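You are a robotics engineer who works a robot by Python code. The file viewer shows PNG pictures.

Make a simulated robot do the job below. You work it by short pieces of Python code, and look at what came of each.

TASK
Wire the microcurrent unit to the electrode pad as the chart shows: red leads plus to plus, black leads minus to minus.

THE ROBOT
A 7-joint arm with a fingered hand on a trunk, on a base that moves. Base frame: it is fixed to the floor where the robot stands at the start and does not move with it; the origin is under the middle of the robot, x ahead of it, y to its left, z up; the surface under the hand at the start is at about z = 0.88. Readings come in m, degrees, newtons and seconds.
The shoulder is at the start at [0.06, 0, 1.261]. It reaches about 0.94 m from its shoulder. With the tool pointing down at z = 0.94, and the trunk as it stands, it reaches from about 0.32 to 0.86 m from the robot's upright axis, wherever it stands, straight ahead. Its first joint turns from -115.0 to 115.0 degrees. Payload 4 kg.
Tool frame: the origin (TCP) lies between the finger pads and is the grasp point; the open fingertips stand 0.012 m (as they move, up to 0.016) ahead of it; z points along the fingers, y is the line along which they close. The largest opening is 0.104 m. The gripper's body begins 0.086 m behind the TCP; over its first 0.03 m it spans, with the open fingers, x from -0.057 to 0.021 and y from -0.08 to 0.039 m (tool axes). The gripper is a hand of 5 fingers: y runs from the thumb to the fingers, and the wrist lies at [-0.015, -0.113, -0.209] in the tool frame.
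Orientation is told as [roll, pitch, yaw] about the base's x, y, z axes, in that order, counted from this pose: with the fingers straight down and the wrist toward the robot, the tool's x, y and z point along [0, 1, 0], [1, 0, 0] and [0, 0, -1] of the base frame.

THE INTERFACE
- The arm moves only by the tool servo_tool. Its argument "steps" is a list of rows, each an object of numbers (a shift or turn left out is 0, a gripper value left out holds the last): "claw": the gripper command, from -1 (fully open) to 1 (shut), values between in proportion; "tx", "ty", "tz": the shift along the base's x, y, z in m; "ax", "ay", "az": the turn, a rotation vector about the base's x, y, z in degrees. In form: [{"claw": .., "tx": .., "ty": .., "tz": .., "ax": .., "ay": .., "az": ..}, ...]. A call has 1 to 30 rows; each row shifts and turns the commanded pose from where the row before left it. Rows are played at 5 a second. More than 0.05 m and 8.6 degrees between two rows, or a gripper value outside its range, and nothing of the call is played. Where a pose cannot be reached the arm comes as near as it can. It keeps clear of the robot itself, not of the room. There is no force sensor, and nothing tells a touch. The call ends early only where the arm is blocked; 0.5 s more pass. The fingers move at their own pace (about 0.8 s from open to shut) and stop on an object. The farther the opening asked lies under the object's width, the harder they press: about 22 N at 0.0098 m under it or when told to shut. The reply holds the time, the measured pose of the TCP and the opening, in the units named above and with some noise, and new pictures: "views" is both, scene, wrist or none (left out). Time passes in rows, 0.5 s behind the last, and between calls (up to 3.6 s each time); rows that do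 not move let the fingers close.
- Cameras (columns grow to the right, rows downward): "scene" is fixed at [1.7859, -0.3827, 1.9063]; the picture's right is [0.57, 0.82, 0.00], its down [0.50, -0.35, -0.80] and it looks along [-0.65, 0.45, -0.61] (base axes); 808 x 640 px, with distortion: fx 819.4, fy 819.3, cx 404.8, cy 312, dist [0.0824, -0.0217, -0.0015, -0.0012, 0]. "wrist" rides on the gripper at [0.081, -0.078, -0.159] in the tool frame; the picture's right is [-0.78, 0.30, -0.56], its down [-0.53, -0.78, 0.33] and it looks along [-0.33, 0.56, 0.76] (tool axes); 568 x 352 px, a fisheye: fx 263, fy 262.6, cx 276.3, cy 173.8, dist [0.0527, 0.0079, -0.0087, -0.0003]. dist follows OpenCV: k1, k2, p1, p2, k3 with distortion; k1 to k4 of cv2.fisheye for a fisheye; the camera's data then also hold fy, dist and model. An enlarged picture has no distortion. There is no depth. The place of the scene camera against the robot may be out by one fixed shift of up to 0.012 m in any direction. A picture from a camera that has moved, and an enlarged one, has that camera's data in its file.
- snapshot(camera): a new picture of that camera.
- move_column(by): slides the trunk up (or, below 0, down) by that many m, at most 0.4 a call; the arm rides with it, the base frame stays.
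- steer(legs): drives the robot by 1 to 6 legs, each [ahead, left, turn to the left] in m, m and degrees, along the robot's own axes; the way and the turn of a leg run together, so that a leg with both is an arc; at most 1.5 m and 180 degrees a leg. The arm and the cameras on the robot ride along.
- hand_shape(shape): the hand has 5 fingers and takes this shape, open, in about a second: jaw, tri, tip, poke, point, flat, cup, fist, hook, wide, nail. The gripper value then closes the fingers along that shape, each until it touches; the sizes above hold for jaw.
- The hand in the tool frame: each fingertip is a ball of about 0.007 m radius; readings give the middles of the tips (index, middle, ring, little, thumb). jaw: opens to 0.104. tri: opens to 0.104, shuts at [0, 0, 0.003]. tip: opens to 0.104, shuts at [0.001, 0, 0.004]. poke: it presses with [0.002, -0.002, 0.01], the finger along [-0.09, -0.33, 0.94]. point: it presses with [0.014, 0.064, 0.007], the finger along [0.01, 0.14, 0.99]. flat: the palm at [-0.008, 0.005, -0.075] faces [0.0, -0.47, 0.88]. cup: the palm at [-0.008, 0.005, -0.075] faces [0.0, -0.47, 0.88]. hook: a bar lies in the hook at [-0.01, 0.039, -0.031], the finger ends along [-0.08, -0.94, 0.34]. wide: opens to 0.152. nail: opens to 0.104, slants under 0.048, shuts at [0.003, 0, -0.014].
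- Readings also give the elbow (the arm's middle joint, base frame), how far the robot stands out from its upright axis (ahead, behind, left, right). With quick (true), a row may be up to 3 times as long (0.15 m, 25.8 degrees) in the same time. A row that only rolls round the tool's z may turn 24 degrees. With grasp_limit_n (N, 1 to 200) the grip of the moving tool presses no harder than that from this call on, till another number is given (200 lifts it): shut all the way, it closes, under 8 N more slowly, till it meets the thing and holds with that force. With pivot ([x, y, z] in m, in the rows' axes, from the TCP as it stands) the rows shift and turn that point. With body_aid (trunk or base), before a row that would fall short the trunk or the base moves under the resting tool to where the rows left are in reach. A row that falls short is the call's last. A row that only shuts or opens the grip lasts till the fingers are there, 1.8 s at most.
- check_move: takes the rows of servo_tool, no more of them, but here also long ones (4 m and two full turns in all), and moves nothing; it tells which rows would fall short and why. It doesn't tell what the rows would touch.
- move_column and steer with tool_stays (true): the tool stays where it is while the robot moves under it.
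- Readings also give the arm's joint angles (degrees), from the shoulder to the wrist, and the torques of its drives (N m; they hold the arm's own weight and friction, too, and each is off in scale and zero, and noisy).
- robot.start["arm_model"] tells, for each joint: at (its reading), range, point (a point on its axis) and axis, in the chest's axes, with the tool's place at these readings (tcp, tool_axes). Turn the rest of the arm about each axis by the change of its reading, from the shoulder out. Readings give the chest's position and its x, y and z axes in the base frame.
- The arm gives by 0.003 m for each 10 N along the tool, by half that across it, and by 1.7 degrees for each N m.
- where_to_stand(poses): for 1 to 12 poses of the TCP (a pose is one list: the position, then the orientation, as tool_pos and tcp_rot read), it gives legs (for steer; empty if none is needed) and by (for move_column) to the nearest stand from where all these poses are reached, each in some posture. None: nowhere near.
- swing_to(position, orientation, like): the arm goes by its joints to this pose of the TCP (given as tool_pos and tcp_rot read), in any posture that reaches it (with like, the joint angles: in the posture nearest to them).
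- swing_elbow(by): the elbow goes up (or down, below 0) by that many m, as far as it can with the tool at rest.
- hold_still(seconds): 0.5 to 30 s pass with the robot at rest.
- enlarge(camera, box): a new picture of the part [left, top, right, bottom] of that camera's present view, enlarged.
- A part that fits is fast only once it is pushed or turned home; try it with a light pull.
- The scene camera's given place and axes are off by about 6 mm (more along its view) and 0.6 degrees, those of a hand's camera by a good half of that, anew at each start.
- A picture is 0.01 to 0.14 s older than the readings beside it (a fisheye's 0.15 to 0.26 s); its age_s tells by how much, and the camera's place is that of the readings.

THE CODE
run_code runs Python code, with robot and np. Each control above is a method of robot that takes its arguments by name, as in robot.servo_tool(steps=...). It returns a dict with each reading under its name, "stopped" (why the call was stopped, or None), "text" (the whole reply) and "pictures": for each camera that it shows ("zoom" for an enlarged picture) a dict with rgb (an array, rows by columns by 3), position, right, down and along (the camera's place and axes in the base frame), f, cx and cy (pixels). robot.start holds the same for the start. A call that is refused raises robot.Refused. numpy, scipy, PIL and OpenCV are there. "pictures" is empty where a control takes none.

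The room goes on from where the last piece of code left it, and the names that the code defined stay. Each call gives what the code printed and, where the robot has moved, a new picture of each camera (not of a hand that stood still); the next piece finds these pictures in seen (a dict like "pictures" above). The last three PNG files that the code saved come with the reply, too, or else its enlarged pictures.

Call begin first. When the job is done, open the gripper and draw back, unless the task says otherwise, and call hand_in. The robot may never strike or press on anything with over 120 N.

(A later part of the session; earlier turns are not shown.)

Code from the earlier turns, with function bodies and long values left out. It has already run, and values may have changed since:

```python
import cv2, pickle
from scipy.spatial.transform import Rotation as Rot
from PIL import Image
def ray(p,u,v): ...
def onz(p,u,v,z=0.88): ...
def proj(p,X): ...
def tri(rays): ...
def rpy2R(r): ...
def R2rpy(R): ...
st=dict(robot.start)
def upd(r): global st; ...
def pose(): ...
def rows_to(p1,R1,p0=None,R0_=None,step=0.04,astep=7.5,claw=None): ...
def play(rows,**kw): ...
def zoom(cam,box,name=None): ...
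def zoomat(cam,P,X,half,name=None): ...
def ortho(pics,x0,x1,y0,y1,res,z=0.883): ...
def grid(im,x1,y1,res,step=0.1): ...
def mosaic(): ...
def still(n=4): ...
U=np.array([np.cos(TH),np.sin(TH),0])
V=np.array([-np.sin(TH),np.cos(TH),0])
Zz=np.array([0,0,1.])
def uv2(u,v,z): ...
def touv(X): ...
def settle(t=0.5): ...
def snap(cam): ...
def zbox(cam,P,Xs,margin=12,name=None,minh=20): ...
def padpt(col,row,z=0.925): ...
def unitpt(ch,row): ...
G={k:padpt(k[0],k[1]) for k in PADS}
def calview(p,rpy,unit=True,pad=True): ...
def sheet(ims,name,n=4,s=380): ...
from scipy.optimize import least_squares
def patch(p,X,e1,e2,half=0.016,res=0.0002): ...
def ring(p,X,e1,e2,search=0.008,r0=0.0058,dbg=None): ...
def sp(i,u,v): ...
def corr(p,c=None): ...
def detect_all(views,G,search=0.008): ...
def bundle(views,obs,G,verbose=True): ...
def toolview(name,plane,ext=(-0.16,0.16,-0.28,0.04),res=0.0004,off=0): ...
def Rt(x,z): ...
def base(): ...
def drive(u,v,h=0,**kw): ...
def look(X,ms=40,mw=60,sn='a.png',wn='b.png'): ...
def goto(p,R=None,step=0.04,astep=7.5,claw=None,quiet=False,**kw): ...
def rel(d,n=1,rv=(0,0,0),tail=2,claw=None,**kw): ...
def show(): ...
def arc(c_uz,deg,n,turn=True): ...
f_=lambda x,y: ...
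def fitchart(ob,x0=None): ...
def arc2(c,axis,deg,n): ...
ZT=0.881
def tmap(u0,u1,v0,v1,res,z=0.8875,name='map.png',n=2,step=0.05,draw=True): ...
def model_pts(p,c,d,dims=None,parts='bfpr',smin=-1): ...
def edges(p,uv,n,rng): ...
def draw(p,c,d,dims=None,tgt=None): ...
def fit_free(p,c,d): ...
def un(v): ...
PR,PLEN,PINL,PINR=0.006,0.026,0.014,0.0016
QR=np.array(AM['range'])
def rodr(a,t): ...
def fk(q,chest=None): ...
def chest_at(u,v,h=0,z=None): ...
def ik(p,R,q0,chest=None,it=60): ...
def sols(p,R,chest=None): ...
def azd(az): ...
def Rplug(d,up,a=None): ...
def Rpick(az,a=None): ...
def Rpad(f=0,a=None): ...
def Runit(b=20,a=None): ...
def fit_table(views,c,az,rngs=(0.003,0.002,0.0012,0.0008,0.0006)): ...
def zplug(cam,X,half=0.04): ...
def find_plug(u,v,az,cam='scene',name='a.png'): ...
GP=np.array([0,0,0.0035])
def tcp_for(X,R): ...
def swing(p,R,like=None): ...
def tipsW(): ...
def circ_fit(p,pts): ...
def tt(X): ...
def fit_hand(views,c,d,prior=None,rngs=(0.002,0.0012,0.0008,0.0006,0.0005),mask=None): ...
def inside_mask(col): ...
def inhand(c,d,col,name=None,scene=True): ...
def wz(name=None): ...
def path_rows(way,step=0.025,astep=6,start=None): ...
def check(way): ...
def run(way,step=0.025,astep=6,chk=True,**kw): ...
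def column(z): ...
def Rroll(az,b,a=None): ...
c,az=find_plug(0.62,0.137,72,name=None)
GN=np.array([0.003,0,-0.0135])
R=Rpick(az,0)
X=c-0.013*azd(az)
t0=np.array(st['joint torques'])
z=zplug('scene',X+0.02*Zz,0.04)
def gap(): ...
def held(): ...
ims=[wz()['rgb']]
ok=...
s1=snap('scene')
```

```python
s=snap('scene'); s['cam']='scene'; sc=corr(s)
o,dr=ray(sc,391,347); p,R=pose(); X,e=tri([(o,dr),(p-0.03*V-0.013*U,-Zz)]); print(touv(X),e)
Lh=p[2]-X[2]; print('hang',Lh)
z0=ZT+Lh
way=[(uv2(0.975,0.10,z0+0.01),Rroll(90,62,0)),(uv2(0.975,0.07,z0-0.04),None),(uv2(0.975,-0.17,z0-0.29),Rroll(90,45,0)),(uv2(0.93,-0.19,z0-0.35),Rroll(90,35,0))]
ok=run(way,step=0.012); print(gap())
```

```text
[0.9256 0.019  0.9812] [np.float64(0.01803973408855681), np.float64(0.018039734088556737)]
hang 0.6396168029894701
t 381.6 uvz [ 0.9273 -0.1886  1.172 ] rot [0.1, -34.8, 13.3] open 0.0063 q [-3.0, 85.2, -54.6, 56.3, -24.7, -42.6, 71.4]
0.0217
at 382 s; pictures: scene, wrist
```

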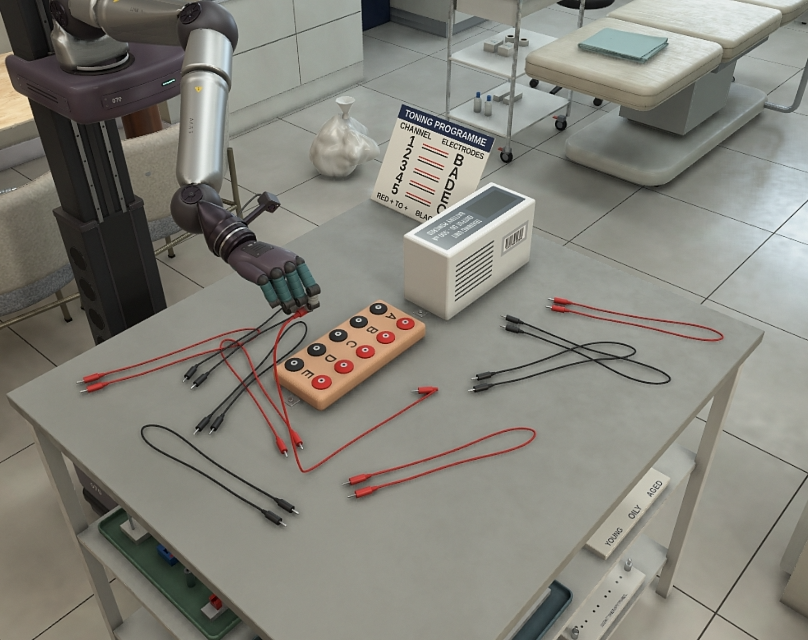

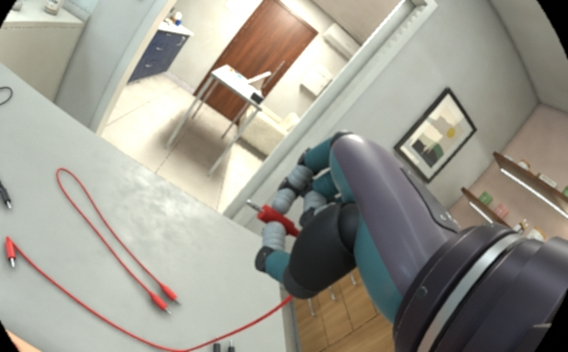

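```python
za=zoom('scene',[0,380,300,640],'a.png'); za['cam']='scene'
zb=zoom('scene',[480,400,780,640],'b.png'); zb['cam']='scene'
w=dict(robot.start['pictures']['wrist']); w['cam']='wrist'; w=corr(w)
for z in (0.05,0.1,0.15,0.2,0.25,0.3): print(z,onz(w,107,346,z),onz(w,67,272,z),onz(w,108,296,z),onz(w,16,285,z))
```

```text
0.05 [ 0.0324 -0.1983  0.05  ] [0.252  0.1075 0.05  ] [ 0.2486 -0.1088  0.05  ] [0.0709 0.2894 0.05  ]
0.1 [ 0.0445 -0.1942  0.1   ] [0.256  0.1004 0.1   ] [ 0.2527 -0.108   0.1   ] [0.0816 0.2755 0.1   ]
0.15 [ 0.0566 -0.1901  0.15  ] [0.2599 0.0932 0.15  ] [ 0.2568 -0.1072  0.15  ] [0.0923 0.2616 0.15  ]
0.2 [ 0.0686 -0.186   0.2   ] [0.2639 0.086  0.2   ] [ 0.2609 -0.1064  0.2   ] [0.1029 0.2477 0.2   ]
0.25 [ 0.0807 -0.1819  0.25  ] [0.2679 0.0788 0.25  ] [ 0.265  -0.1056  0.25  ] [0.1136 0.2338 0.25  ]
0.3 [ 0.0928 -0.1778  0.3   ] [0.2719 0.0716 0.3   ] [ 0.2691 -0.1048  0.3   ] [0.1243 0.2199 0.3   ]
at 382 s; pictures: a.png, b.png
```

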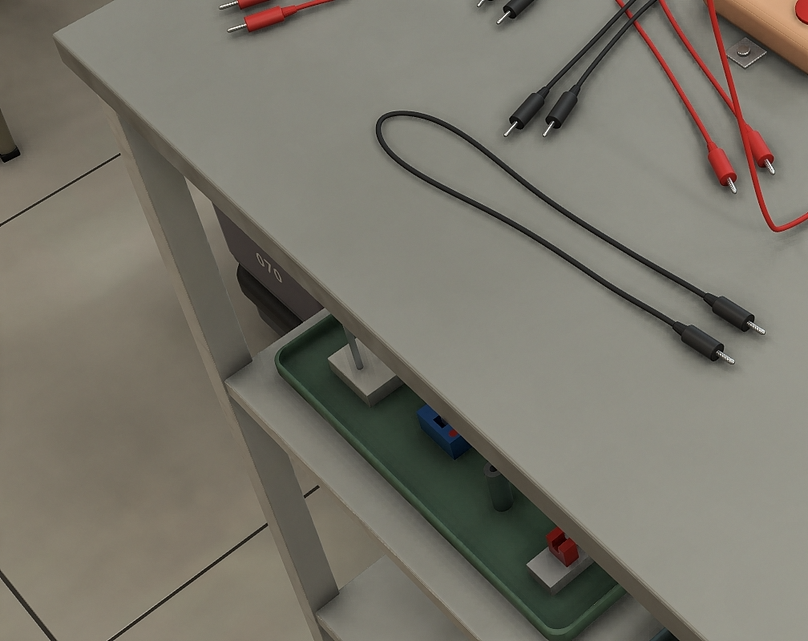

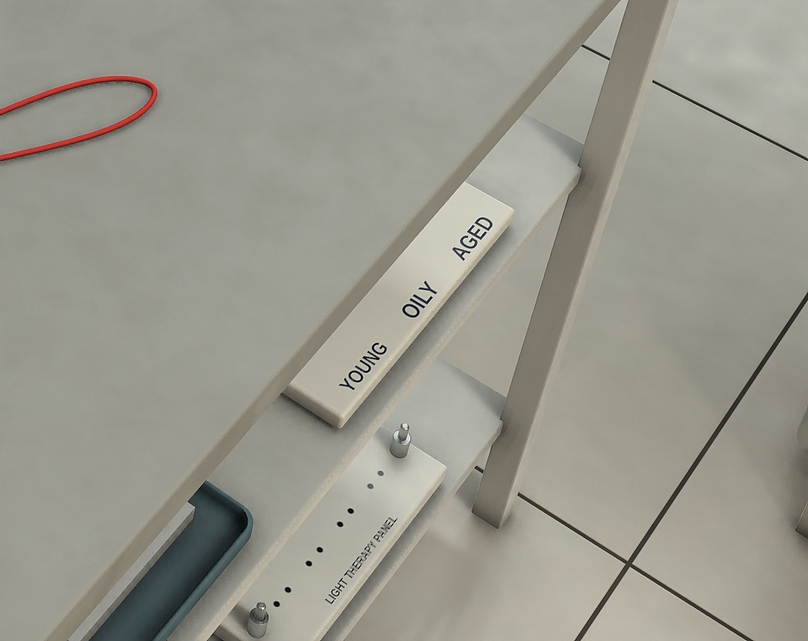

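```python
column(1.25)
ok=run([(uv2(0.925,-0.10,1.06),Rroll(90,25,0)),(uv2(0.925,0.0,0.96),Rroll(90,12,0))],step=0.012); print(gap())
if ok:
    ok=run([(uv2(0.925,0.03,0.90),Rroll(90,3,0))],step=0.01)
if ok:
    t0=np.array(st['joint torques']); rel((0.879-st['tool_pos'][2])*Zz,4); print(np.array(st['joint torques'])-t0); show()
    rel(-0.003*Zz,2); print(np.array(st['joint torques'])-t0)
    play([{'claw':0.55},{},{}]); rel(0.08*Zz-0.02*U,4); show()
tmap(0.78,1.2,-0.40,0.25,0.0008,n=2);
```

```text
t 390.6 uvz [0.9254 0.0005 0.9602] rot [-0.1, -12.0, 13.4] open 0.0071 q [-18.7, 84.2, -53.4, 50.8, -76.6, -26.4, 124.2]
0.0216
t 392.7 uvz [0.9257 0.0301 0.8992] rot [0.0, -3.5, 13.5] open 0.0065 q [-16.2, 94.2, -60.9, 34.5, -93.4, -32.1, 152.2]
[ 0.5  -0.15 -0.16 -0.2  -0.21  0.    0.08]
t 394.2 uvz [0.9257 0.0292 0.8777] rot [0.0, -3.5, 13.4] open 0.0065 q [-15.2, 96.6, -60.9, 32.1, -93.3, -30.8, 153.1]
[-0.52 -0.96  0.3   0.19 -0.03 -0.01  0.01]
t 398.1 uvz [0.9034 0.0285 0.9582] rot [0.0, -3.1, 13.4] open 0.0242 q [-21.6, 85.2, -59.5, 48.3, -91.2, -35.2, 144.1]
at 398 s; pictures: scene, wrist, map.png
```

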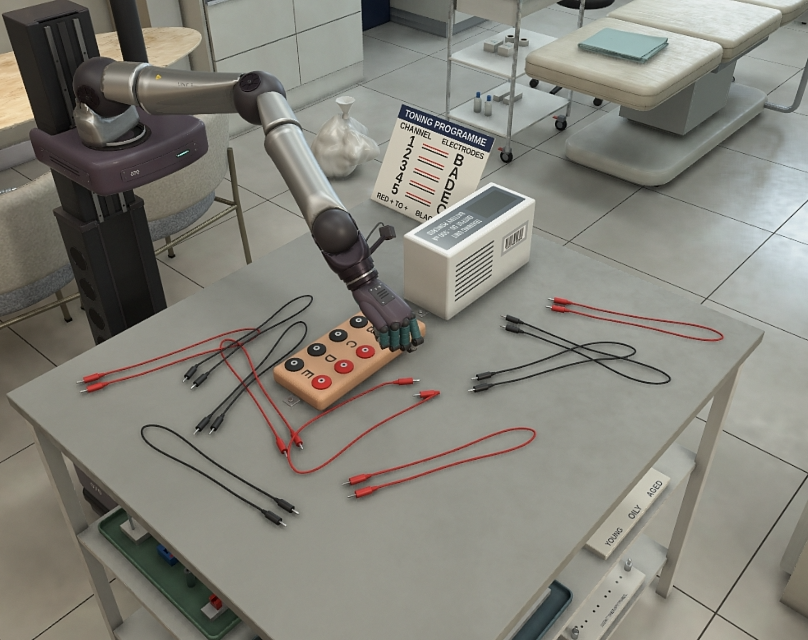

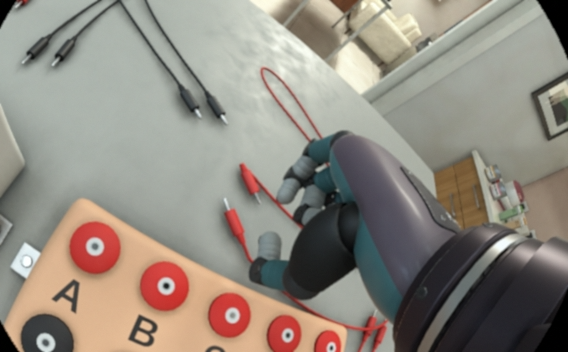

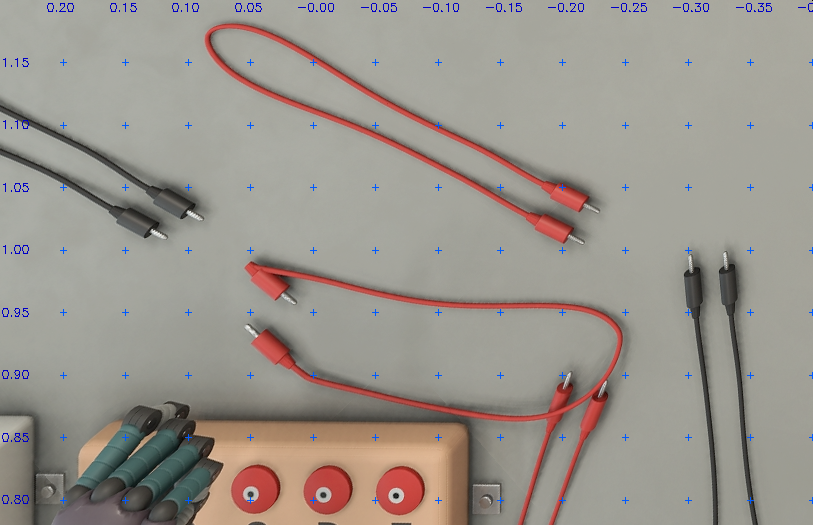

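```python
def force(t0):
    """force on the hand from the change of joint torques (rough)"""
    x,Rx,P,A=fk(st['joint angles']); J=np.cross(A,x-P); dt=np.array(st['joint torques'])-t0
    w=np.array([1,1,1,1.5,3,3,0.]); return -np.linalg.solve((J.T*w**2)@J+0.003*np.eye(3),(J.T*w**2)@dt)
def shape(sh,claw):
    if st['shape']!=sh: upd(robot.hand_shape(shape=sh))
    play([{'claw':claw},{}],grasp_limit_n=200)
def touchdown(znom,F=4.0,verbose=False):
    rel((znom+0.004-st['tool_pos'][2])*Zz,3,tail=2); t0=np.array(st['joint torques']); out=[]
    for i in range(7):
        rel(-0.0013*Zz,1,tail=2); f=force(t0); out.append((st['tool_pos'][2],round(f[2],1)))
        if f[2]>F: break
    print('touch',out)
def best_sol(p,R,qs=None):
    ss=[s for s in sols(p,R) if s[2]>1.15]
    if not ss: return None
    return max(ss,key=lambda s:min(s[1],25)-0.1*abs(s[0][2])-0.05*abs(s[0][4]))[0]
def approach(p,R,like=None,h=0.13):
    """go to h above p in a good posture"""
    pa=p+h*Zz
    if st['tool_pos'][2]<1.06: rel((1.08-st['tool_pos'][2])*Zz,4)
    q=best_sol(p,R) if like is None else like
    if q is None: print('no solution'); return False
    qa=ik(pa,R,q)[0]; swing(np.array([pa[0],pa[1],max(pa[2],1.08)]),R,like=qa)
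    return run([(pa,R)],step=0.04) if pa[2]<1.07 else True
def pick(c,az,sh='nail',sign=1,back=0.013,off=0.0,refine=True,like=None,F=5,lift=0.024):
    R=Rpick(az if sign>0 else az+180,0); g=GN if sh=='nail' else GP
    X=c-back*azd(az)
    if not approach(X-R@g,R,like): return False
    shape(sh,0.58 if sh=='nail' else 0.63)
    if not run([(X-R@g+0.035*Zz+off*R[:,1],R)],step=0.03): return False
    if refine:
        c2,az2=find_plug(*touv(c-0.013*azd(az))[:2],az,cam='wrist',name='w.png')
        if np.linalg.norm(c2-c)<0.005 and abs(az2-az)<10:
            c=(c+2*c2)/3; az=(az+az2)/2
        else: print('wrist fit differs; keep the scene fit')
        R=Rpick(az if sign>0 else az+180,0); X=c-back*azd(az)
    goto(X-R@g+0.016*Zz+off*R[:,1],R,step=0.01,quiet=True)
    touchdown(0.873 if sh=='nail' else 0.8905)
    play([{'claw':1.0},{},{}],grasp_limit_n=F); g0=gap()
    rel(lift*Zz,int(np.ceil(lift/0.008))); print('gap',round(g0,4),round(gap(),4),'open',st['opening'])
    return held()
def place(sh):
    znom=0.873 if sh=='nail' else 0.8905
    rel((znom+0.004-st['tool_pos'][2])*Zz,3); 
    play([{'claw':0.6},{},{}]); rel(0.05*Zz,3)
rel(0.12*Zz-0.2*U,6); drive(0.12,-0.05,0)
tmap(0.42,0.8,-0.40,0.15,0.0007,n=1);
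```

```text
base [ 0.127 -0.053  0.   ] out [0.681, 0.276, 0.288, 0.276]
at 402 s; pictures: scene, wrist, map.png
```

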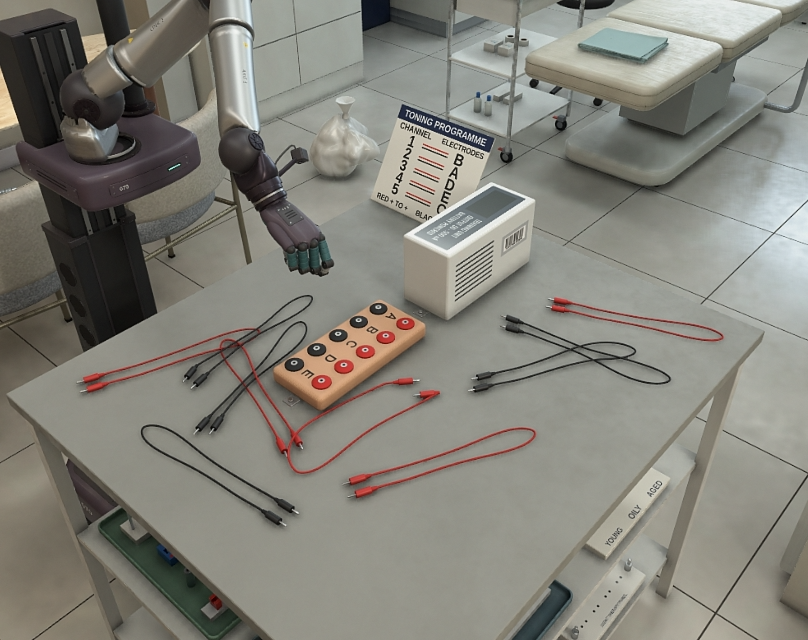

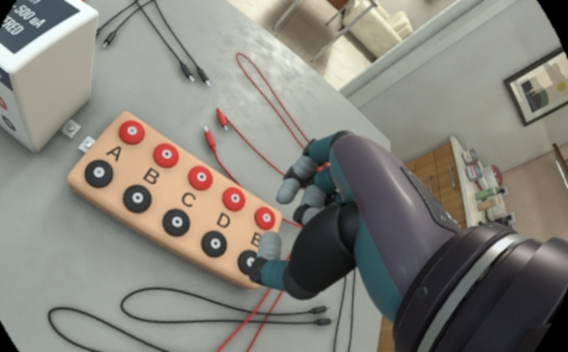

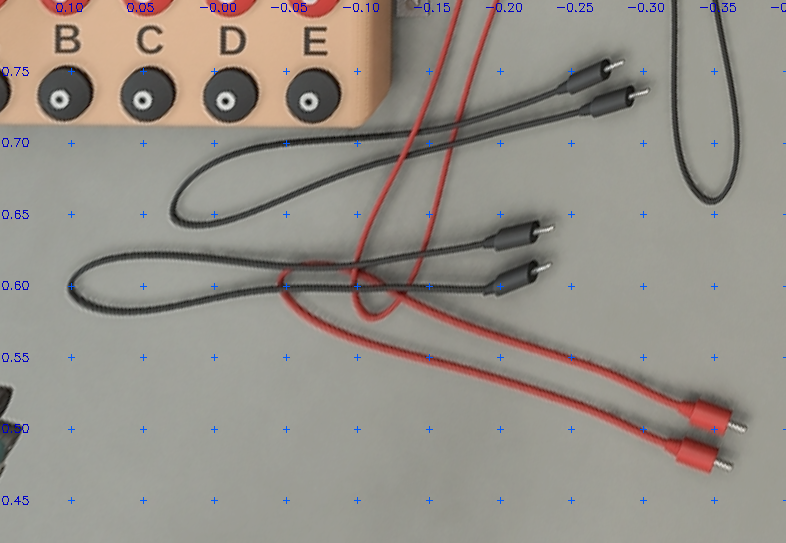

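```python
c,az=find_plug(0.606,-0.213,-70)
ok=pick(c,az,'tip',-1,off=-0.0015,lift=0.016)
if ok:
    ok=run([(uv2(0.53,-0.17,0.915),Rpick(az+180+25,0)),(uv2(0.50,-0.11,0.905),Rpick(170,0))],step=0.02); print(gap())
    place('tip')
rel(0.1*Zz,3)
tmap(0.42,0.8,-0.40,0.15,0.0007,n=1);
```

```text
scene plug mid [ 0.6061 -0.2111  0.887 ] az -67.6 err mm 0.15 score 9.0
t 405.3 uvz [ 0.6044 -0.2125  1.0801] rot [0.1, -0.1, 36.1] open 0.0242 q [13.8, 30.0, -25.1, 112.2, -105.8, -44.2, 65.5]
t 406.3 uvz [ 0.6072 -0.2094  1.0197] rot [0.1, -0.1, 36.1] open 0.0242 q [16.9, 38.4, -21.0, 112.6, -94.5, -41.9, 53.1]
t 411.0 uvz [ 0.6057 -0.2115  0.925 ] rot [-0.1, 0.4, 35.7] open 0.0216 q [20.3, 52.9, -16.4, 109.6, -78.3, -40.8, 35.7]
wrist plug mid [ 0.6038 -0.2129  0.887 ] az -68.1 err mm 0.05 score 6.3
touch [(0.8951, np.float64(-2.7)), (0.8944, np.float64(0.3)), (0.8919, np.float64(0.9)), (0.8923, np.float64(6.6))]
gap 0.0223 0.0223 open 0.0085
t 421.8 uvz [ 0.5    -0.1111  0.9047] rot [0.1, -0.1, 93.7] open 0.0042 q [13.9, 55.5, -17.5, 114.4, -109.2, -54.1, 9.4]
0.021699999999999997
at 427 s; pictures: scene, wrist, a.png, w.png, map.png
```

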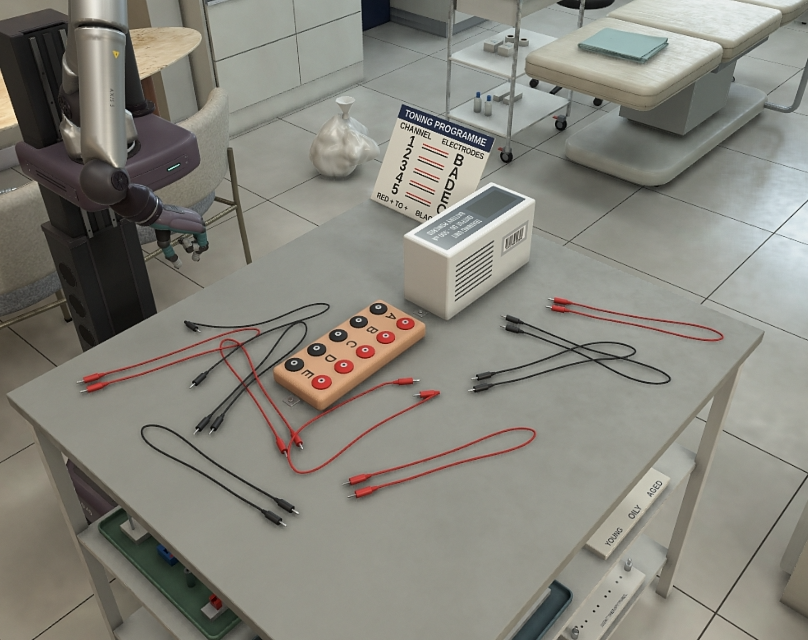

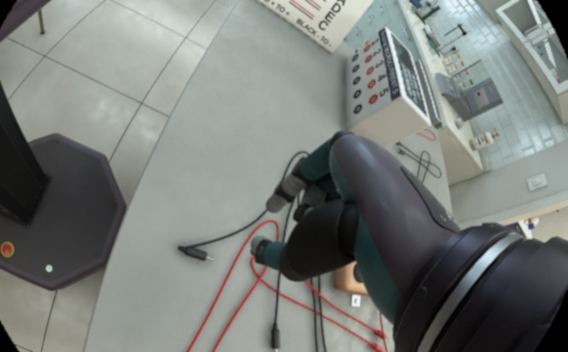

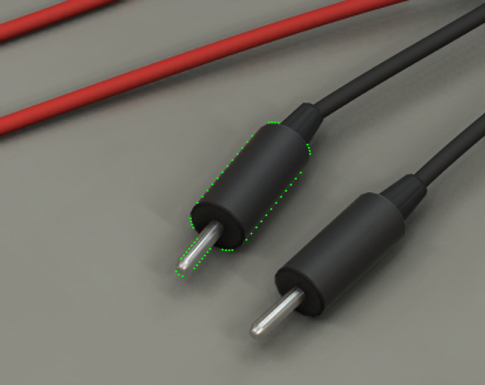

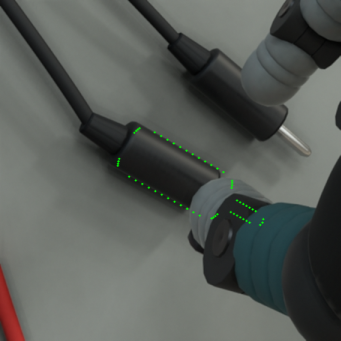

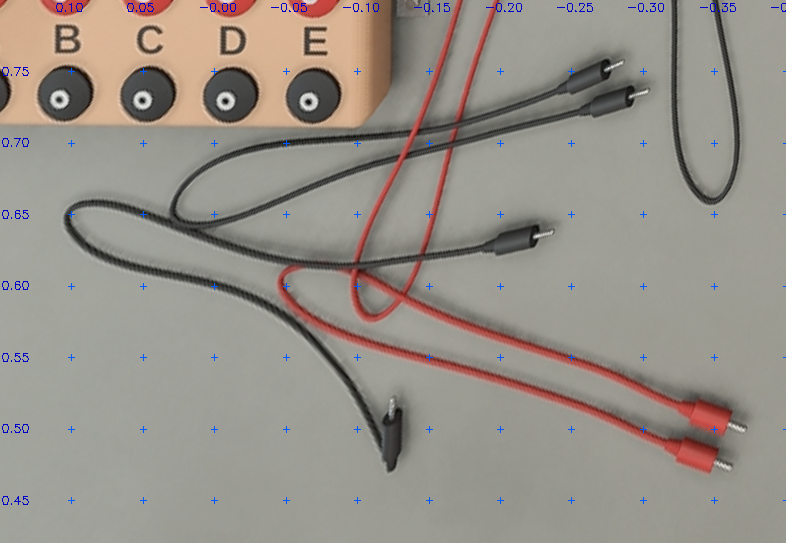

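```python
c,az=find_plug(0.636,-0.211,-80,name=None)
R=Rpick(az,0); X=c-0.016*azd(az)
for q,m,e in sols(X-R@GN,R): print(np.round(q),round(m),round(e,2))
print('wall')
for q,m,e in sols(uv2(0.72,0.25,1.04),Rplug(un(U-Zz),un(U+Zz),0)): print(np.round(q),round(m),round(e,2))
print('pad')
for q,m,e in sols(uv2(0.764,0.133,0.95),Rpad(10)): print(np.round(q),round(m),round(e,2))
print('unit')
for q,m,e in sols(uv2(0.72,0.42,0.924),Runit(20)): print(np.round(q),round(m),round(e,2))
```

```text
scene plug mid [ 0.6324 -0.2114  0.887 ] az -77.0 err mm 0.06 score 8.4
[-11.  82. -43.  66.  29.  79. 139.] 33 1.29
[ 33.  81.  40.  66. 127. -88.   2.] 27 1.3
[ -18.   92.  -62.   66. -131.  -86.  -50.] 29 1.23
wall
pad
unit
[-67.  96. -69.  32.  38.  67. 156.] 16 1.21
[-43.  88.  35.  32. 106. -75.   2.] 30 1.26
[ -69.  102.  -89.   32. -119.  -72.  -28.] 30 1.18
at 430 s; pictures: 455_zoom.png
```

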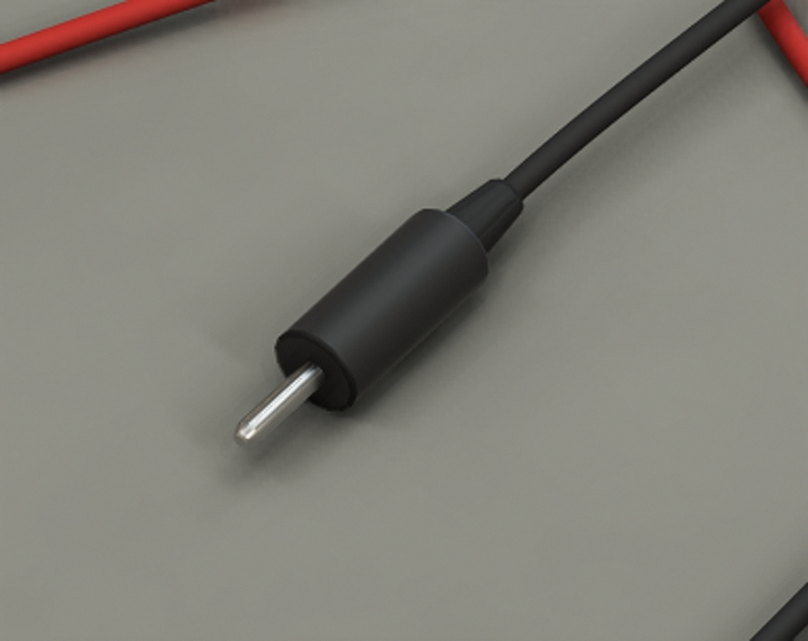

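```python
def Rpad(f=0,a=None): return Rplug(-Zz,-azd(f),a)
def Rtilt(az,t): # hand tilted toward its +x by t degrees
    return Rpick(az,-t)
def simpath(q,way,chest=None):
    p0,R0_,_,_=fk(q,chest); worst=999; emax=0; ez=9
    for p1,R1 in way:
        rv=Rot.from_matrix(R1@R0_.T).as_rotvec(); n=int(max(2,np.degrees(np.linalg.norm(rv))/15,np.linalg.norm(p1-p0)/0.06))
        for i in range(1,n+1):
            q,e,P=ik(p0+(p1-p0)*i/n,Rot.from_rotvec(rv*i/n).as_matrix()@R0_,q,chest,it=22)
            worst=min(worst,np.minimum(q-QR[:,0],QR[:,1]-q).min()); emax=max(emax,e); ez=min(ez,P[3][2])
        p0,R0_=p1,R1
    return np.round(q),round(worst),round(emax,3),round(ez,2)
way=[(uv2(0.62,-0.15,1.05),Rpick(-150,0)),(uv2(0.66,0.0,1.08),Rpick(140,0)),(uv2(0.77,0.19,1.07),Rtilt(90,45)),(uv2(0.77,0.19,1.05),Rtilt(90,10)),(uv2(0.72,0.12,1.08),Rpick(150,-20)),(uv2(0.764,0.133,0.96),Rpad(10))]
for q,m,e in sols(X-R@GN,R): print(np.round(q),simpath(q,way[:3]),simpath(q,way))
for v in (-0.05,0.05,0.15):
    print(v,[(np.round(q),round(m)) for q,m,e in sols(uv2(0.77,0.19,1.05),Rtilt(90,45),chest_at(0.127,v))])
```

```text
[-11.  82. -43.  66.  29.  79. 139.] (array([-69.,  92., -90.,  60.,  42.,  58.,   8.]), 0, np.float64(0.813), np.float64(1.16)) (array([ 35.,  82.,  55.,  96., -57.,  -9., -93.]), 0, np.float64(0.813), np.float64(1.16))
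[ 33.  81.  40.  66. 127. -88.   2.] (array([-60.,  76., -56.,  50., 164., -62., 172.]), 0, np.float64(0.318), np.float64(1.32)) (array([ 15.,  66.,  26.,  96., 114.,  32., 121.]), 0, np.float64(0.373), np.float64(1.32))
[ -18.   92.  -62.   66. -131.  -86.  -50.] (array([ -65.,  107., -118.,   60., -106.,  -72.,  172.]), 0, np.float64(0.04), np.float64(1.14)) (array([-23.,  64., -23.,  96., -51., -62., -34.]), 0, np.float64(0.04), np.float64(1.14))
-0.05 [(array([-47.,  65., -17.,  61., -48.,  59.,  52.]), 56), (array([ -30.,   65.,   17.,   61.,  102.,  -73., -121.]), 42), (array([-60.,  72., -46.,  61., -16.,  52.,  38.]), 52)]
0.05 [(array([-43.,  57., -20.,  77., -55.,  47.,  57.]), 68), (array([ -23.,   56.,   12.,   77.,   99.,  -63., -115.]), 52), (array([ -68.,  105., -102.,   77., -110.,  -55.,  168.]), 4), (array([-61.,  70., -54.,  77., -10.,  36.,  32.]), 51)]
0.15 [(array([-39.,  54., -27.,  88., -61.,  34.,  61.]), 64), (array([ -16.,   51.,    6.,   88.,   94.,  -52., -111.]), 61), (array([ -65.,   98.,  -92.,   88., -108.,  -40.,  153.]), 19), (array([-59.,  71., -62.,  88.,   7.,  22.,  14.]), 53)]
at 430 s; pictures: none, as the robot has not moved
```

```python
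way=[(uv2(0.62,-0.15,1.05),Rpick(-20,0)),(uv2(0.66,0.0,1.08),Rpick(50,0)),(uv2(0.77,0.19,1.07),Rtilt(90,45)),(uv2(0.77,0.19,1.05),Rtilt(90,10)),(uv2(0.72,0.12,1.08),Rpick(150,-20)),(uv2(0.764,0.133,0.96),Rpad(10))]
ss=sols(X-R@GN,R)
print(simpath(ss[0][0],way[:3]),simpath(ss[0][0],way))
ok=pick(c,az,'nail',1,back=0.016,like=ss[0][0])
ims=[wz()['rgb']]
if ok:
    play([{'claw':1.0},{}],grasp_limit_n=8); ims.append(wz()['rgb']); print(st['fingertips'])
    ims.append(zplug('scene',pose()[0]+0.012*Zz,0.04)['rgb'])
sheet(ims,'a.png',n=3,s=400)
```

```text
(array([-47.,  63., -16.,  60., -48.,  61.,  50.]), 41, np.float64(0.0), np.float64(1.35)) (array([ -5.,  61.,   1.,  96., -59., -49., -46.]), 41, np.float64(0.0), np.float64(1.35))
t 436.5 uvz [ 0.6316 -0.2049  1.0797] rot [0.0, -0.1, -153.5] open 0.0201 q [-13.8, 58.8, -47.3, 72.3, 16.4, 92.7, 136.3]
t 437.6 uvz [ 0.6299 -0.2066  1.003 ] rot [0.0, -0.1, -153.5] open 0.0201 q [-12.4, 66.0, -44.2, 72.8, 19.7, 85.6, 137.8]
t 442.3 uvz [ 0.6306 -0.203   0.9088] rot [0.0, -0.1, -153.5] open 0.0219 q [-10.2, 76.1, -40.3, 69.1, 23.3, 78.9, 140.3]
wrist plug mid [ 0.6318 -0.21    0.887 ] az -77.2 err mm 0.1 score 8.0
touch [(0.8765, np.float64(0.1)), (0.8744, np.float64(-0.3)), (0.8734, np.float64(0.7)), (0.8733, np.float64(3.7)), (0.8731, np.float64(6.8))]
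gap 0.0255 0.0203 open 0.0048
[[0.004, 0.0071, -0.0129], [-0.0082, -0.0027, -0.0593], [-0.0248, -0.0051, -0.0649], [-0.0373, -0.0062, -0.0699], [0.0022, -0.014, -0.0149]]
at 451 s; pictures: scene, wrist, w.png, a.png
```

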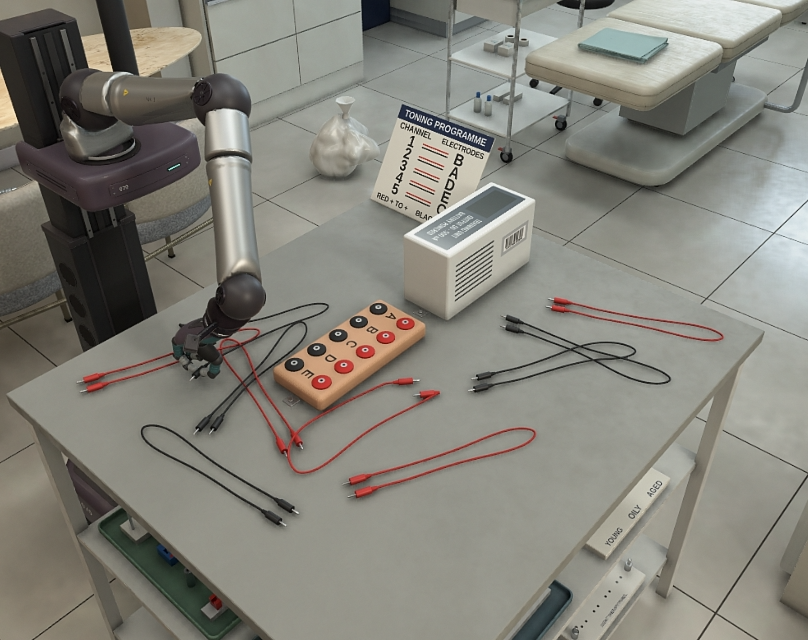

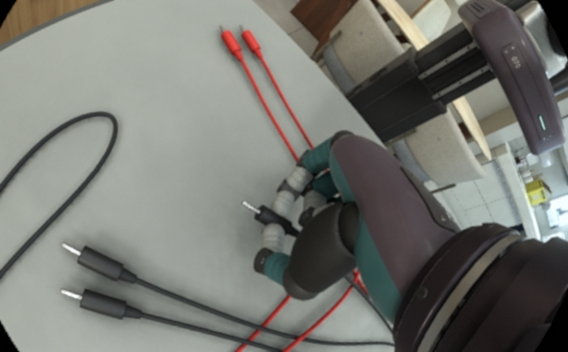

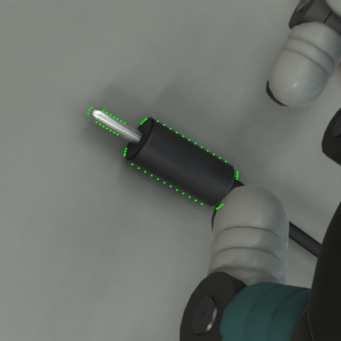

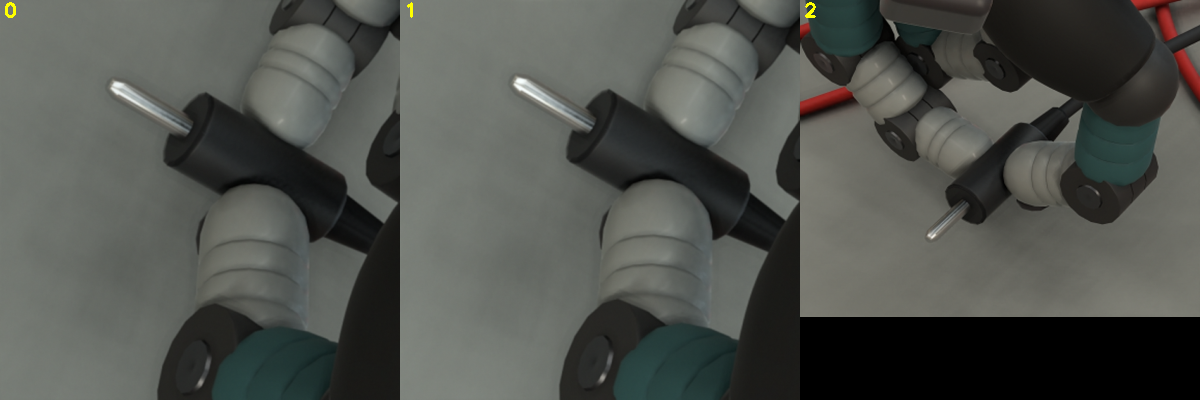

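```python
def samp(p,uv):
    if '_g' not in p: p['_g']=cv2.GaussianBlur(p['rgb'].astype(np.float32),(0,0),1.0)
    uv=np.asarray(uv,np.float32); sh=uv.shape[:-1]; uv=uv.reshape(-1,1,2)
    return cv2.remap(p['_g'],uv[...,0],uv[...,1],cv2.INTER_LINEAR,borderMode=cv2.BORDER_REPLICATE).reshape(*sh,3)
def pin_meas(p,c,d):
    """centre line points and tip of the pin in picture p: list of (s, pixel, normal)"""
    w=p['position']-c; e1=un(np.cross(d,w)); out=[]
    t=np.arange(-0.0036,0.00361,0.00005); k=p['f']/(-w@p['along'])
    for s in np.linspace(0.006,0.0115,6):
        uv=proj(p,c+s*d+t[:,None]*e1); I=samp(p,uv); a,b=I[:8].mean(0),I[-8:].mean(0)
        if np.abs(a-b).max()>25: continue
        D=np.linalg.norm(I-(a+np.linspace(0,1,len(t))[:,None]*(b-a)),axis=1); on=np.where(D>max(11,0.12*D.max()))[0]
        if len(on)<10: continue
        wd=t[on[-1]]-t[on[0]]
        if 0.0026<wd<0.0041:
            n=un(uv[-1]-uv[0]); out.append((s,(uv[on[0]]+uv[on[-1]])/2,n))
    if len(out)>=3:
        off=np.median([(o[1]-proj(p,c+o[0]*d)[0])@o[2] for o in out[-3:]])/k
        ww=un(w); dd=un(d-(d@ww)*ww); t=np.arange(-0.002,0.005,0.00005); b0=c+(PINL-PINR)*d+off*e1
        D=0
        for o in (-0.0004,0,0.0004):
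            uv=proj(p,b0+o*e1+t[:,None]*dd); I=samp(p,uv); D=np.maximum(D,np.linalg.norm(I-I[-10:].mean(0),axis=1))
        on=np.where(D>max(12,0.15*D.max()))[0]
        if len(on) and 0.0003<t[on[-1]]<0.0035:
            uv=proj(p,b0+np.array([[t[on[-1]]-PINR-0.0001],[0.004]])*dd); out.append((PINL-PINR,uv[0],un(uv[1]-uv[0])))
    return out
def fit2(views,c,d,col,rngs=(0.003,0.002,0.0012,0.0008,0.0005,0.0005),cs0=None):
    e1=un(np.cross(d,[0.3,0.5,0.81])); e2=np.cross(d,e1); d0=d.copy(); mask=inside_mask(col)
    cs0=[c]*len(views) if cs0 is None else cs0
    B=[]
    for p,c_ in zip(views,cs0):
        w=un(c_-p['position']); a=un(np.cross(w,d0)); B.append(np.stack([a,np.cross(w,a)]))
    def CD(x,i): return cs0[i]+x[2+2*i:4+2*i]@B[i],un(d0+x[0]*e1+x[1]*e2)
    x=np.zeros(2+2*len(views))
    for it,rng in enumerate(rngs):
        T=[]
        for i,p in enumerate(views):
            k=p['f']/((c-p['position'])@p['along'])
            uv,n,kk,s=model_pts(p,*CD(x,i),parts='bfr'); off,g=edges(p,uv,n,max(2,rng*k))
            w=np.clip(g/6,0,1)*mask(p,uv,n,off,k,kk,s)
            T.append((p,uv+n*off[:,None],n,k,w,pin_meas(p,*CD(x,i)) if it>=2 else []))
        def res(x):
            o=[x[:2]/0.2,x[2:]/0.01]
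            for i,(p,tg,n,k,w,pm) in enumerate(T):
                ci,di=CD(x,i); o.append(((model_pts(p,ci,di,parts='bfr')[0]-tg)*n).sum(1)/k/(0.0001+rng/8)*w)
                if pm: o.append(np.array([(proj(p,ci+s*di)[0]-q)@nn for s,q,nn in pm])/k/0.0002)
            return np.concatenate(o)
        f=least_squares(res,x,loss='cauchy',x_scale=[0.03,0.03]+[1e-3]*(2*len(views))); x=f.x
    cs=[CD(x,i)[0] for i in range(len(views))]; d=CD(x,0)[1]
    info=[(int(((t[4]>0.3)&(np.abs(((model_pts(t[0],cs[i],d,parts='bfr')[0]-t[1])*t[2]).sum(1))/t[3]<0.0003)).sum()),len(t[5])) for i,t in enumerate(T)]
    return cs,d,info
H=dict(c=None,d=None,col='k')     # plug in the tool frame
def set_hand(col,back,lean=0):
    f=np.array(st['fingertips']); g=(f[0]+f[4])/2; a=np.radians(lean); d=np.array([np.cos(a),0,np.sin(a)])
    g=np.array([0.003,g[1],-0.013]); H.update(c=g+back*d,d=d,col=col,g=g)
def plugW():
    p,R=pose(); return p+R@H['c'],R@H['d']
def crop(p,im,X,half=0.03,s=420):
    u,v=proj(p,X)[0]; k=half*p['f']/((X-p['position'])@p['along'])
    M=np.array([[s/(2*k),0,s/2-u*s/(2*k)],[0,s/(2*k),s/2-v*s/(2*k)]]); im=cv2.warpAffine(im,M,(s,s),flags=cv2.INTER_CUBIC)
    return np.clip(255*(im/255.)**0.75,0,255).astype(np.uint8)
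def search(p,c,d,col,rng=0.005):
    w=un(c-p['position']); a=un(np.cross(w,d)); b=np.cross(w,a); k=p['f']/((c-p['position'])@p['along'])
    uv,n,kk,s=model_pts(p,c,d,parts='bfr'); u0=proj(p,c)[0]; best=(-1,c)
    for i in np.arange(-rng,rng+1e-6,0.0005):
        for j in np.arange(-rng,rng+1e-6,0.0005):
            c2=c+i*a+j*b; q=uv+proj(p,c2)[0]-u0; I=samp(p,q-n*0.0005*k); O=samp(p,q+n*0.0005*k)
            if col=='r': sc=np.clip((I[:,0]-I[:,1])-(O[:,0]-O[:,1]),0,35)/35
            else: sc=np.clip(O.mean(1)-I.mean(1),0,20)/20*(I.mean(1)<85)
            sc=(sc*np.where(kk=='b',1,1.5)).sum()-(i*i+j*j)/0.004**2
            if sc>best[0]: best=(sc,c2)
    return best[1]
def measure(name='a.png',cams=('wrist','scene'),update=True,rng=0.004):
    c,d=plugW(); p,R=pose(); X=c-0.002*d
    views=[zplug(cam,X,0.036) for cam in cams]
    cs,d,info=fit2(views,c,d,H['col'],cs0=[search(v,c,d,H['col'],rng) for v in views],rngs=(0.002,0.0012,0.0008,0.0005,0.0005))
    if len(views)>1: c,e=tri([(v['position'],un(ci-v['position'])) for v,ci in zip(views,cs)]); c=views[0]['position']+un(cs[0]-views[0]['position'])*np.linalg.norm(c-views[0]['position'])
    else: c,e=cs[0],[0]
    ct,dt=(c-p)@R,d@R; g=H['g']; bk=(ct-g)@dt; off=ct-bk*dt-g
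    print('front',(ct*1000).round(1),'lean %.1f side %.1f back %.1f'%(np.degrees(np.arctan2(dt[2],dt[0])),np.degrees(np.arcsin(dt[1])),bk*1000),'off',(off*1000).round(1),'skew %.1f'%(2000*e[0]),info,'gap %.4f'%gap())
    if name: sheet([crop(v,draw(v,ci,d),X) for v,ci in zip(views,cs)],name,n=len(views),s=420)
    if update: H.update(c=ct,d=dt)
    return views,cs,d
set_hand('k',0.016); measure('a.png')
def at(X,R): return X-R@H['g']
ok=run([(at(uv2(0.62,-0.17,1.0),Rpick(-50,0)),Rpick(-50,0)),(at(uv2(0.64,-0.05,1.06),Rpick(20,0)),Rpick(20,0)),(at(uv2(0.72,0.10,1.07),Rtilt(90,20)),Rtilt(90,20)),(at(uv2(0.775,0.18,1.055),Rtilt(90,45)),Rtilt(90,45))],step=0.02)
print(gap()); measure('b.png');
```

```text
front [ 15.5  -2.4 -11. ] lean -1.8 side -1.5 back 12.4 off [0.1 1.3 2.4] skew 1.0 [(25, 6), (28, 7)] gap 0.0211
t 460.6 uvz [0.7751 0.1679 1.047 ] rot [-45.0, 0.0, 13.2] open 0.0045 q [-51.0, 65.5, -28.5, 63.6, -38.0, 52.9, 48.1]
0.022
front [ 18.3  -4.2 -12.9] lean -2.0 side 1.8 back 15.2 off [ 0.1 -1.2  0.6] skew 2.1 [(26, 0), (20, 0)] gap 0.0220
at 461 s; pictures: scene, wrist, a.png, b.png
```

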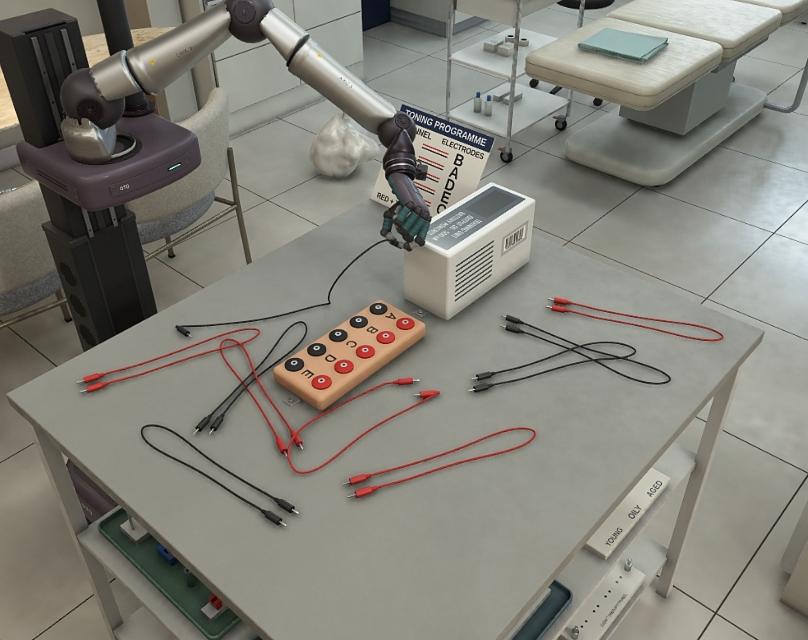

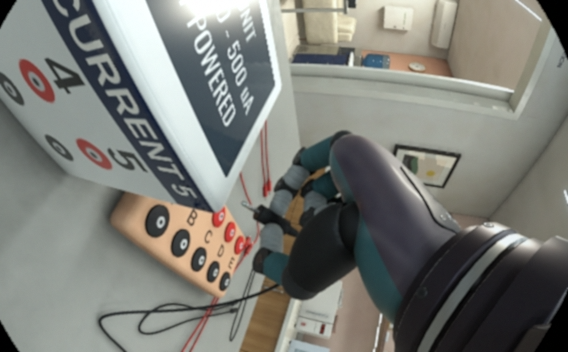

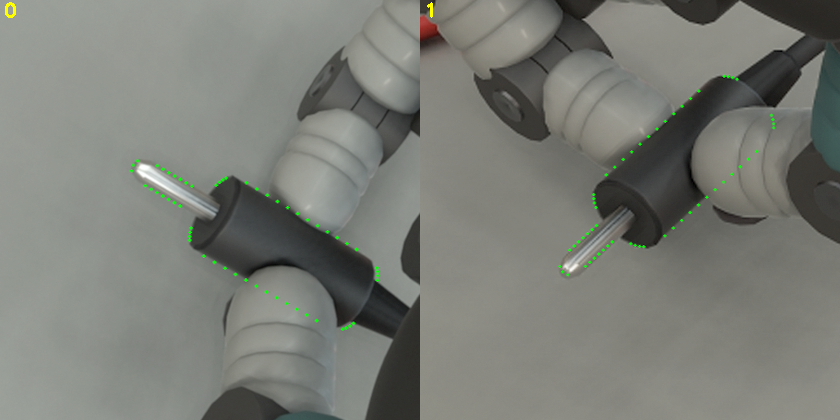

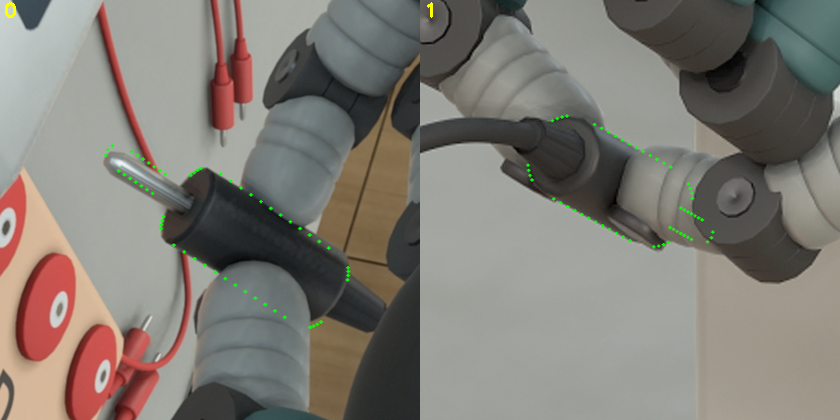

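```python
R=Rtilt(90,45); goto(at(uv2(0.775,0.2035,1.046),R),R,step=0.008)
ims=[wz()['rgb']]
def turn(rv,n,about,**kw):
    p,R=pose(); row={k:float(v) for k,v in dict(ax=rv[0]/n,ay=rv[1]/n,az=rv[2]/n).items()}
    return play([dict(row) for _ in range(n)]+[{},{},{}],pivot=[float(a) for a in about-p],**kw)
for i in range(3):
    p,R=pose(); turn(12*U,4,p+R@H['g']); ims.append(wz()['rgb']); print(gap(),st['tcp_rot'],touv(pose()[0]+pose()[1]@H['g']))
    if not held(): break
sheet(ims,'a.png',n=4,s=300)
z=zplug('scene',pose()[0]+pose()[1]@H['g'],0.04); Image.fromarray(z['rgb']).save('b.png')
```

```text
t 462.1 uvz [0.7786 0.1937 1.0391] rot [-45.0, 0.1, 13.6] open 0.0045 q [-51.0, 68.4, -27.4, 58.1, -37.0, 55.8, 47.2]
0.022 [-33.1, 0.2, 13.7] [0.7763 0.2029 1.0462]
0.0216 [-21.4, 0.1, 13.6] [0.777  0.2023 1.0475]
0.0216 [-8.9, 0.1, 13.7] [0.777  0.2018 1.0473]
at 467 s; pictures: scene, wrist, a.png, b.png
```

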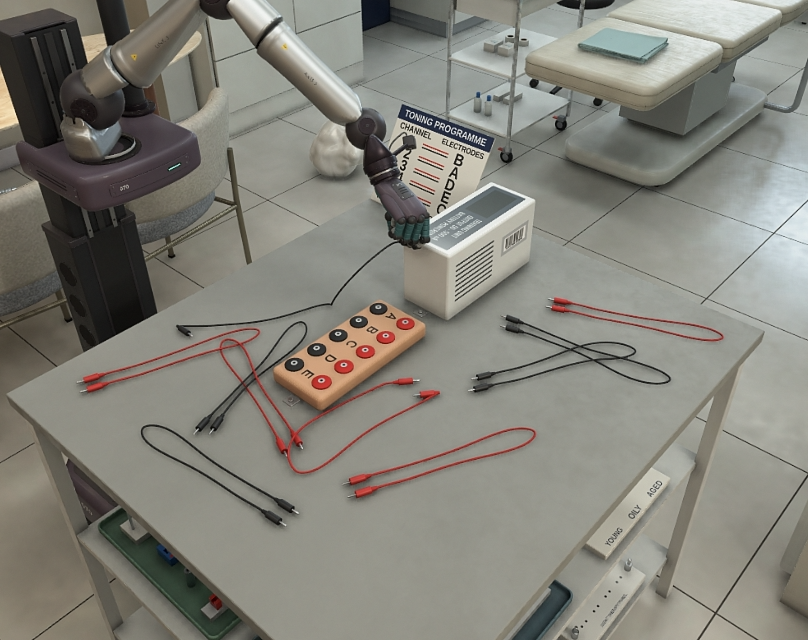

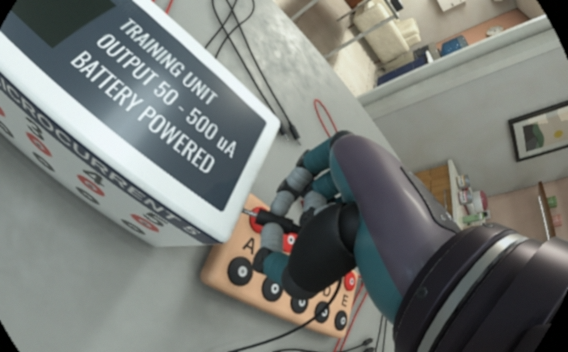

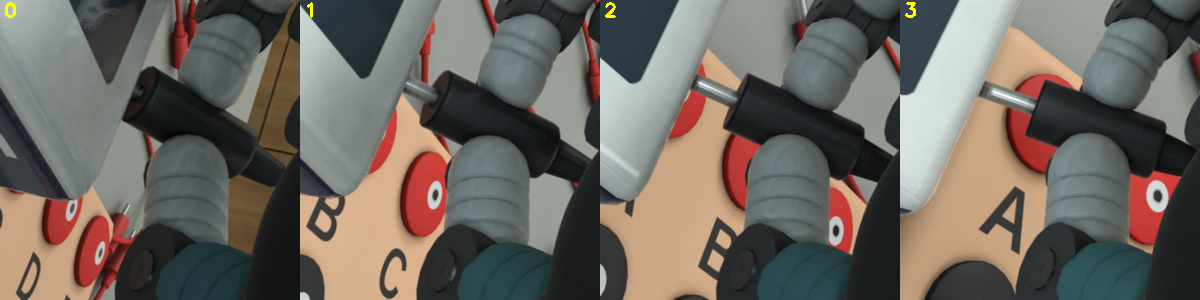

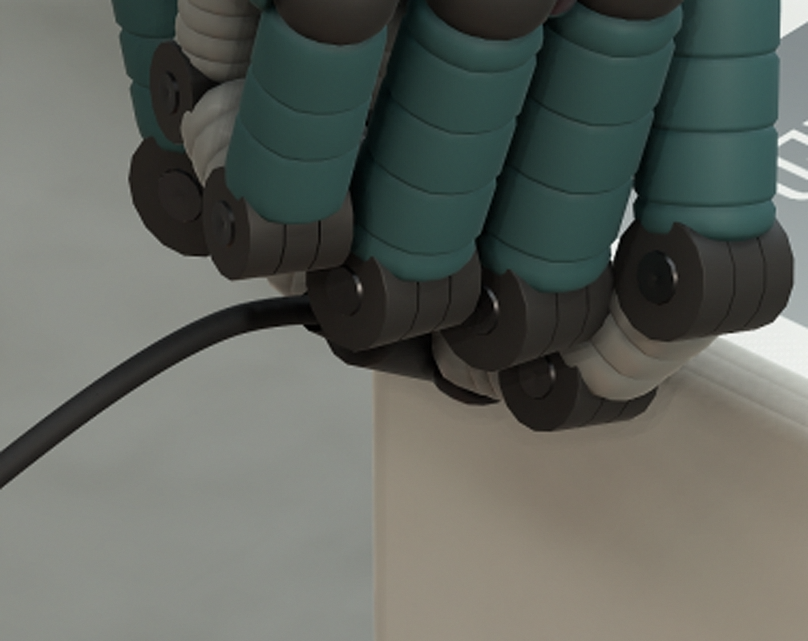

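```python
rel(0.003*V,3); ims=[wz()['rgb']]
rel(-0.02*V,3); ims.append(wz()['rgb']); print(gap(),st['fingertips'])
set_hand('k',0.015,35)
def Rfor(dW,Rn):
    """tool orientation near Rn that puts the plug's axis along dW"""
    a=Rn@H['d']; ax=np.cross(a,dW); ang=np.arctan2(np.linalg.norm(ax),a@dW)
    return Rot.from_rotvec(un(ax)*ang).as_matrix()@Rn if ang>1e-6 else Rn
def tipT(): return H['c']+PINL*H['d']
R1=Rpick(140,10); R2=Rpad(10)
ok=run([(at(uv2(0.74,0.15,1.07),R1),R1),(G['Ak']+0.06*Zz-R2@tipT(),R2)],step=0.015,astep=5)
print(gap()); ims.append(wz()['rgb']); sheet(ims,'b.png',n=3,s=300)
measure('a.png',rng=0.005);
```

```text
0.0216 [[0.0035, 0.0072, -0.0127], [-0.0089, -0.0029, -0.0589], [-0.0252, -0.0035, -0.065], [-0.0373, -0.0062, -0.0699], [0.0036, -0.0144, -0.0154]]
t 476.2 uvz [0.7762 0.138  1.0092] rot [-54.6, -0.3, 113.3] open 0.0041 q [31.4, 71.6, 52.3, 96.8, -69.5, -10.5, -69.0]
0.0213
front [14.8 -3.6 -5.8] lean 27.0 side 0.7 back 13.8 off [-0.5 -0.2  1. ] skew 0.8 [(29, 2), (10, 0)] gap 0.0213
at 476 s; pictures: scene, wrist, b.png, a.png
```

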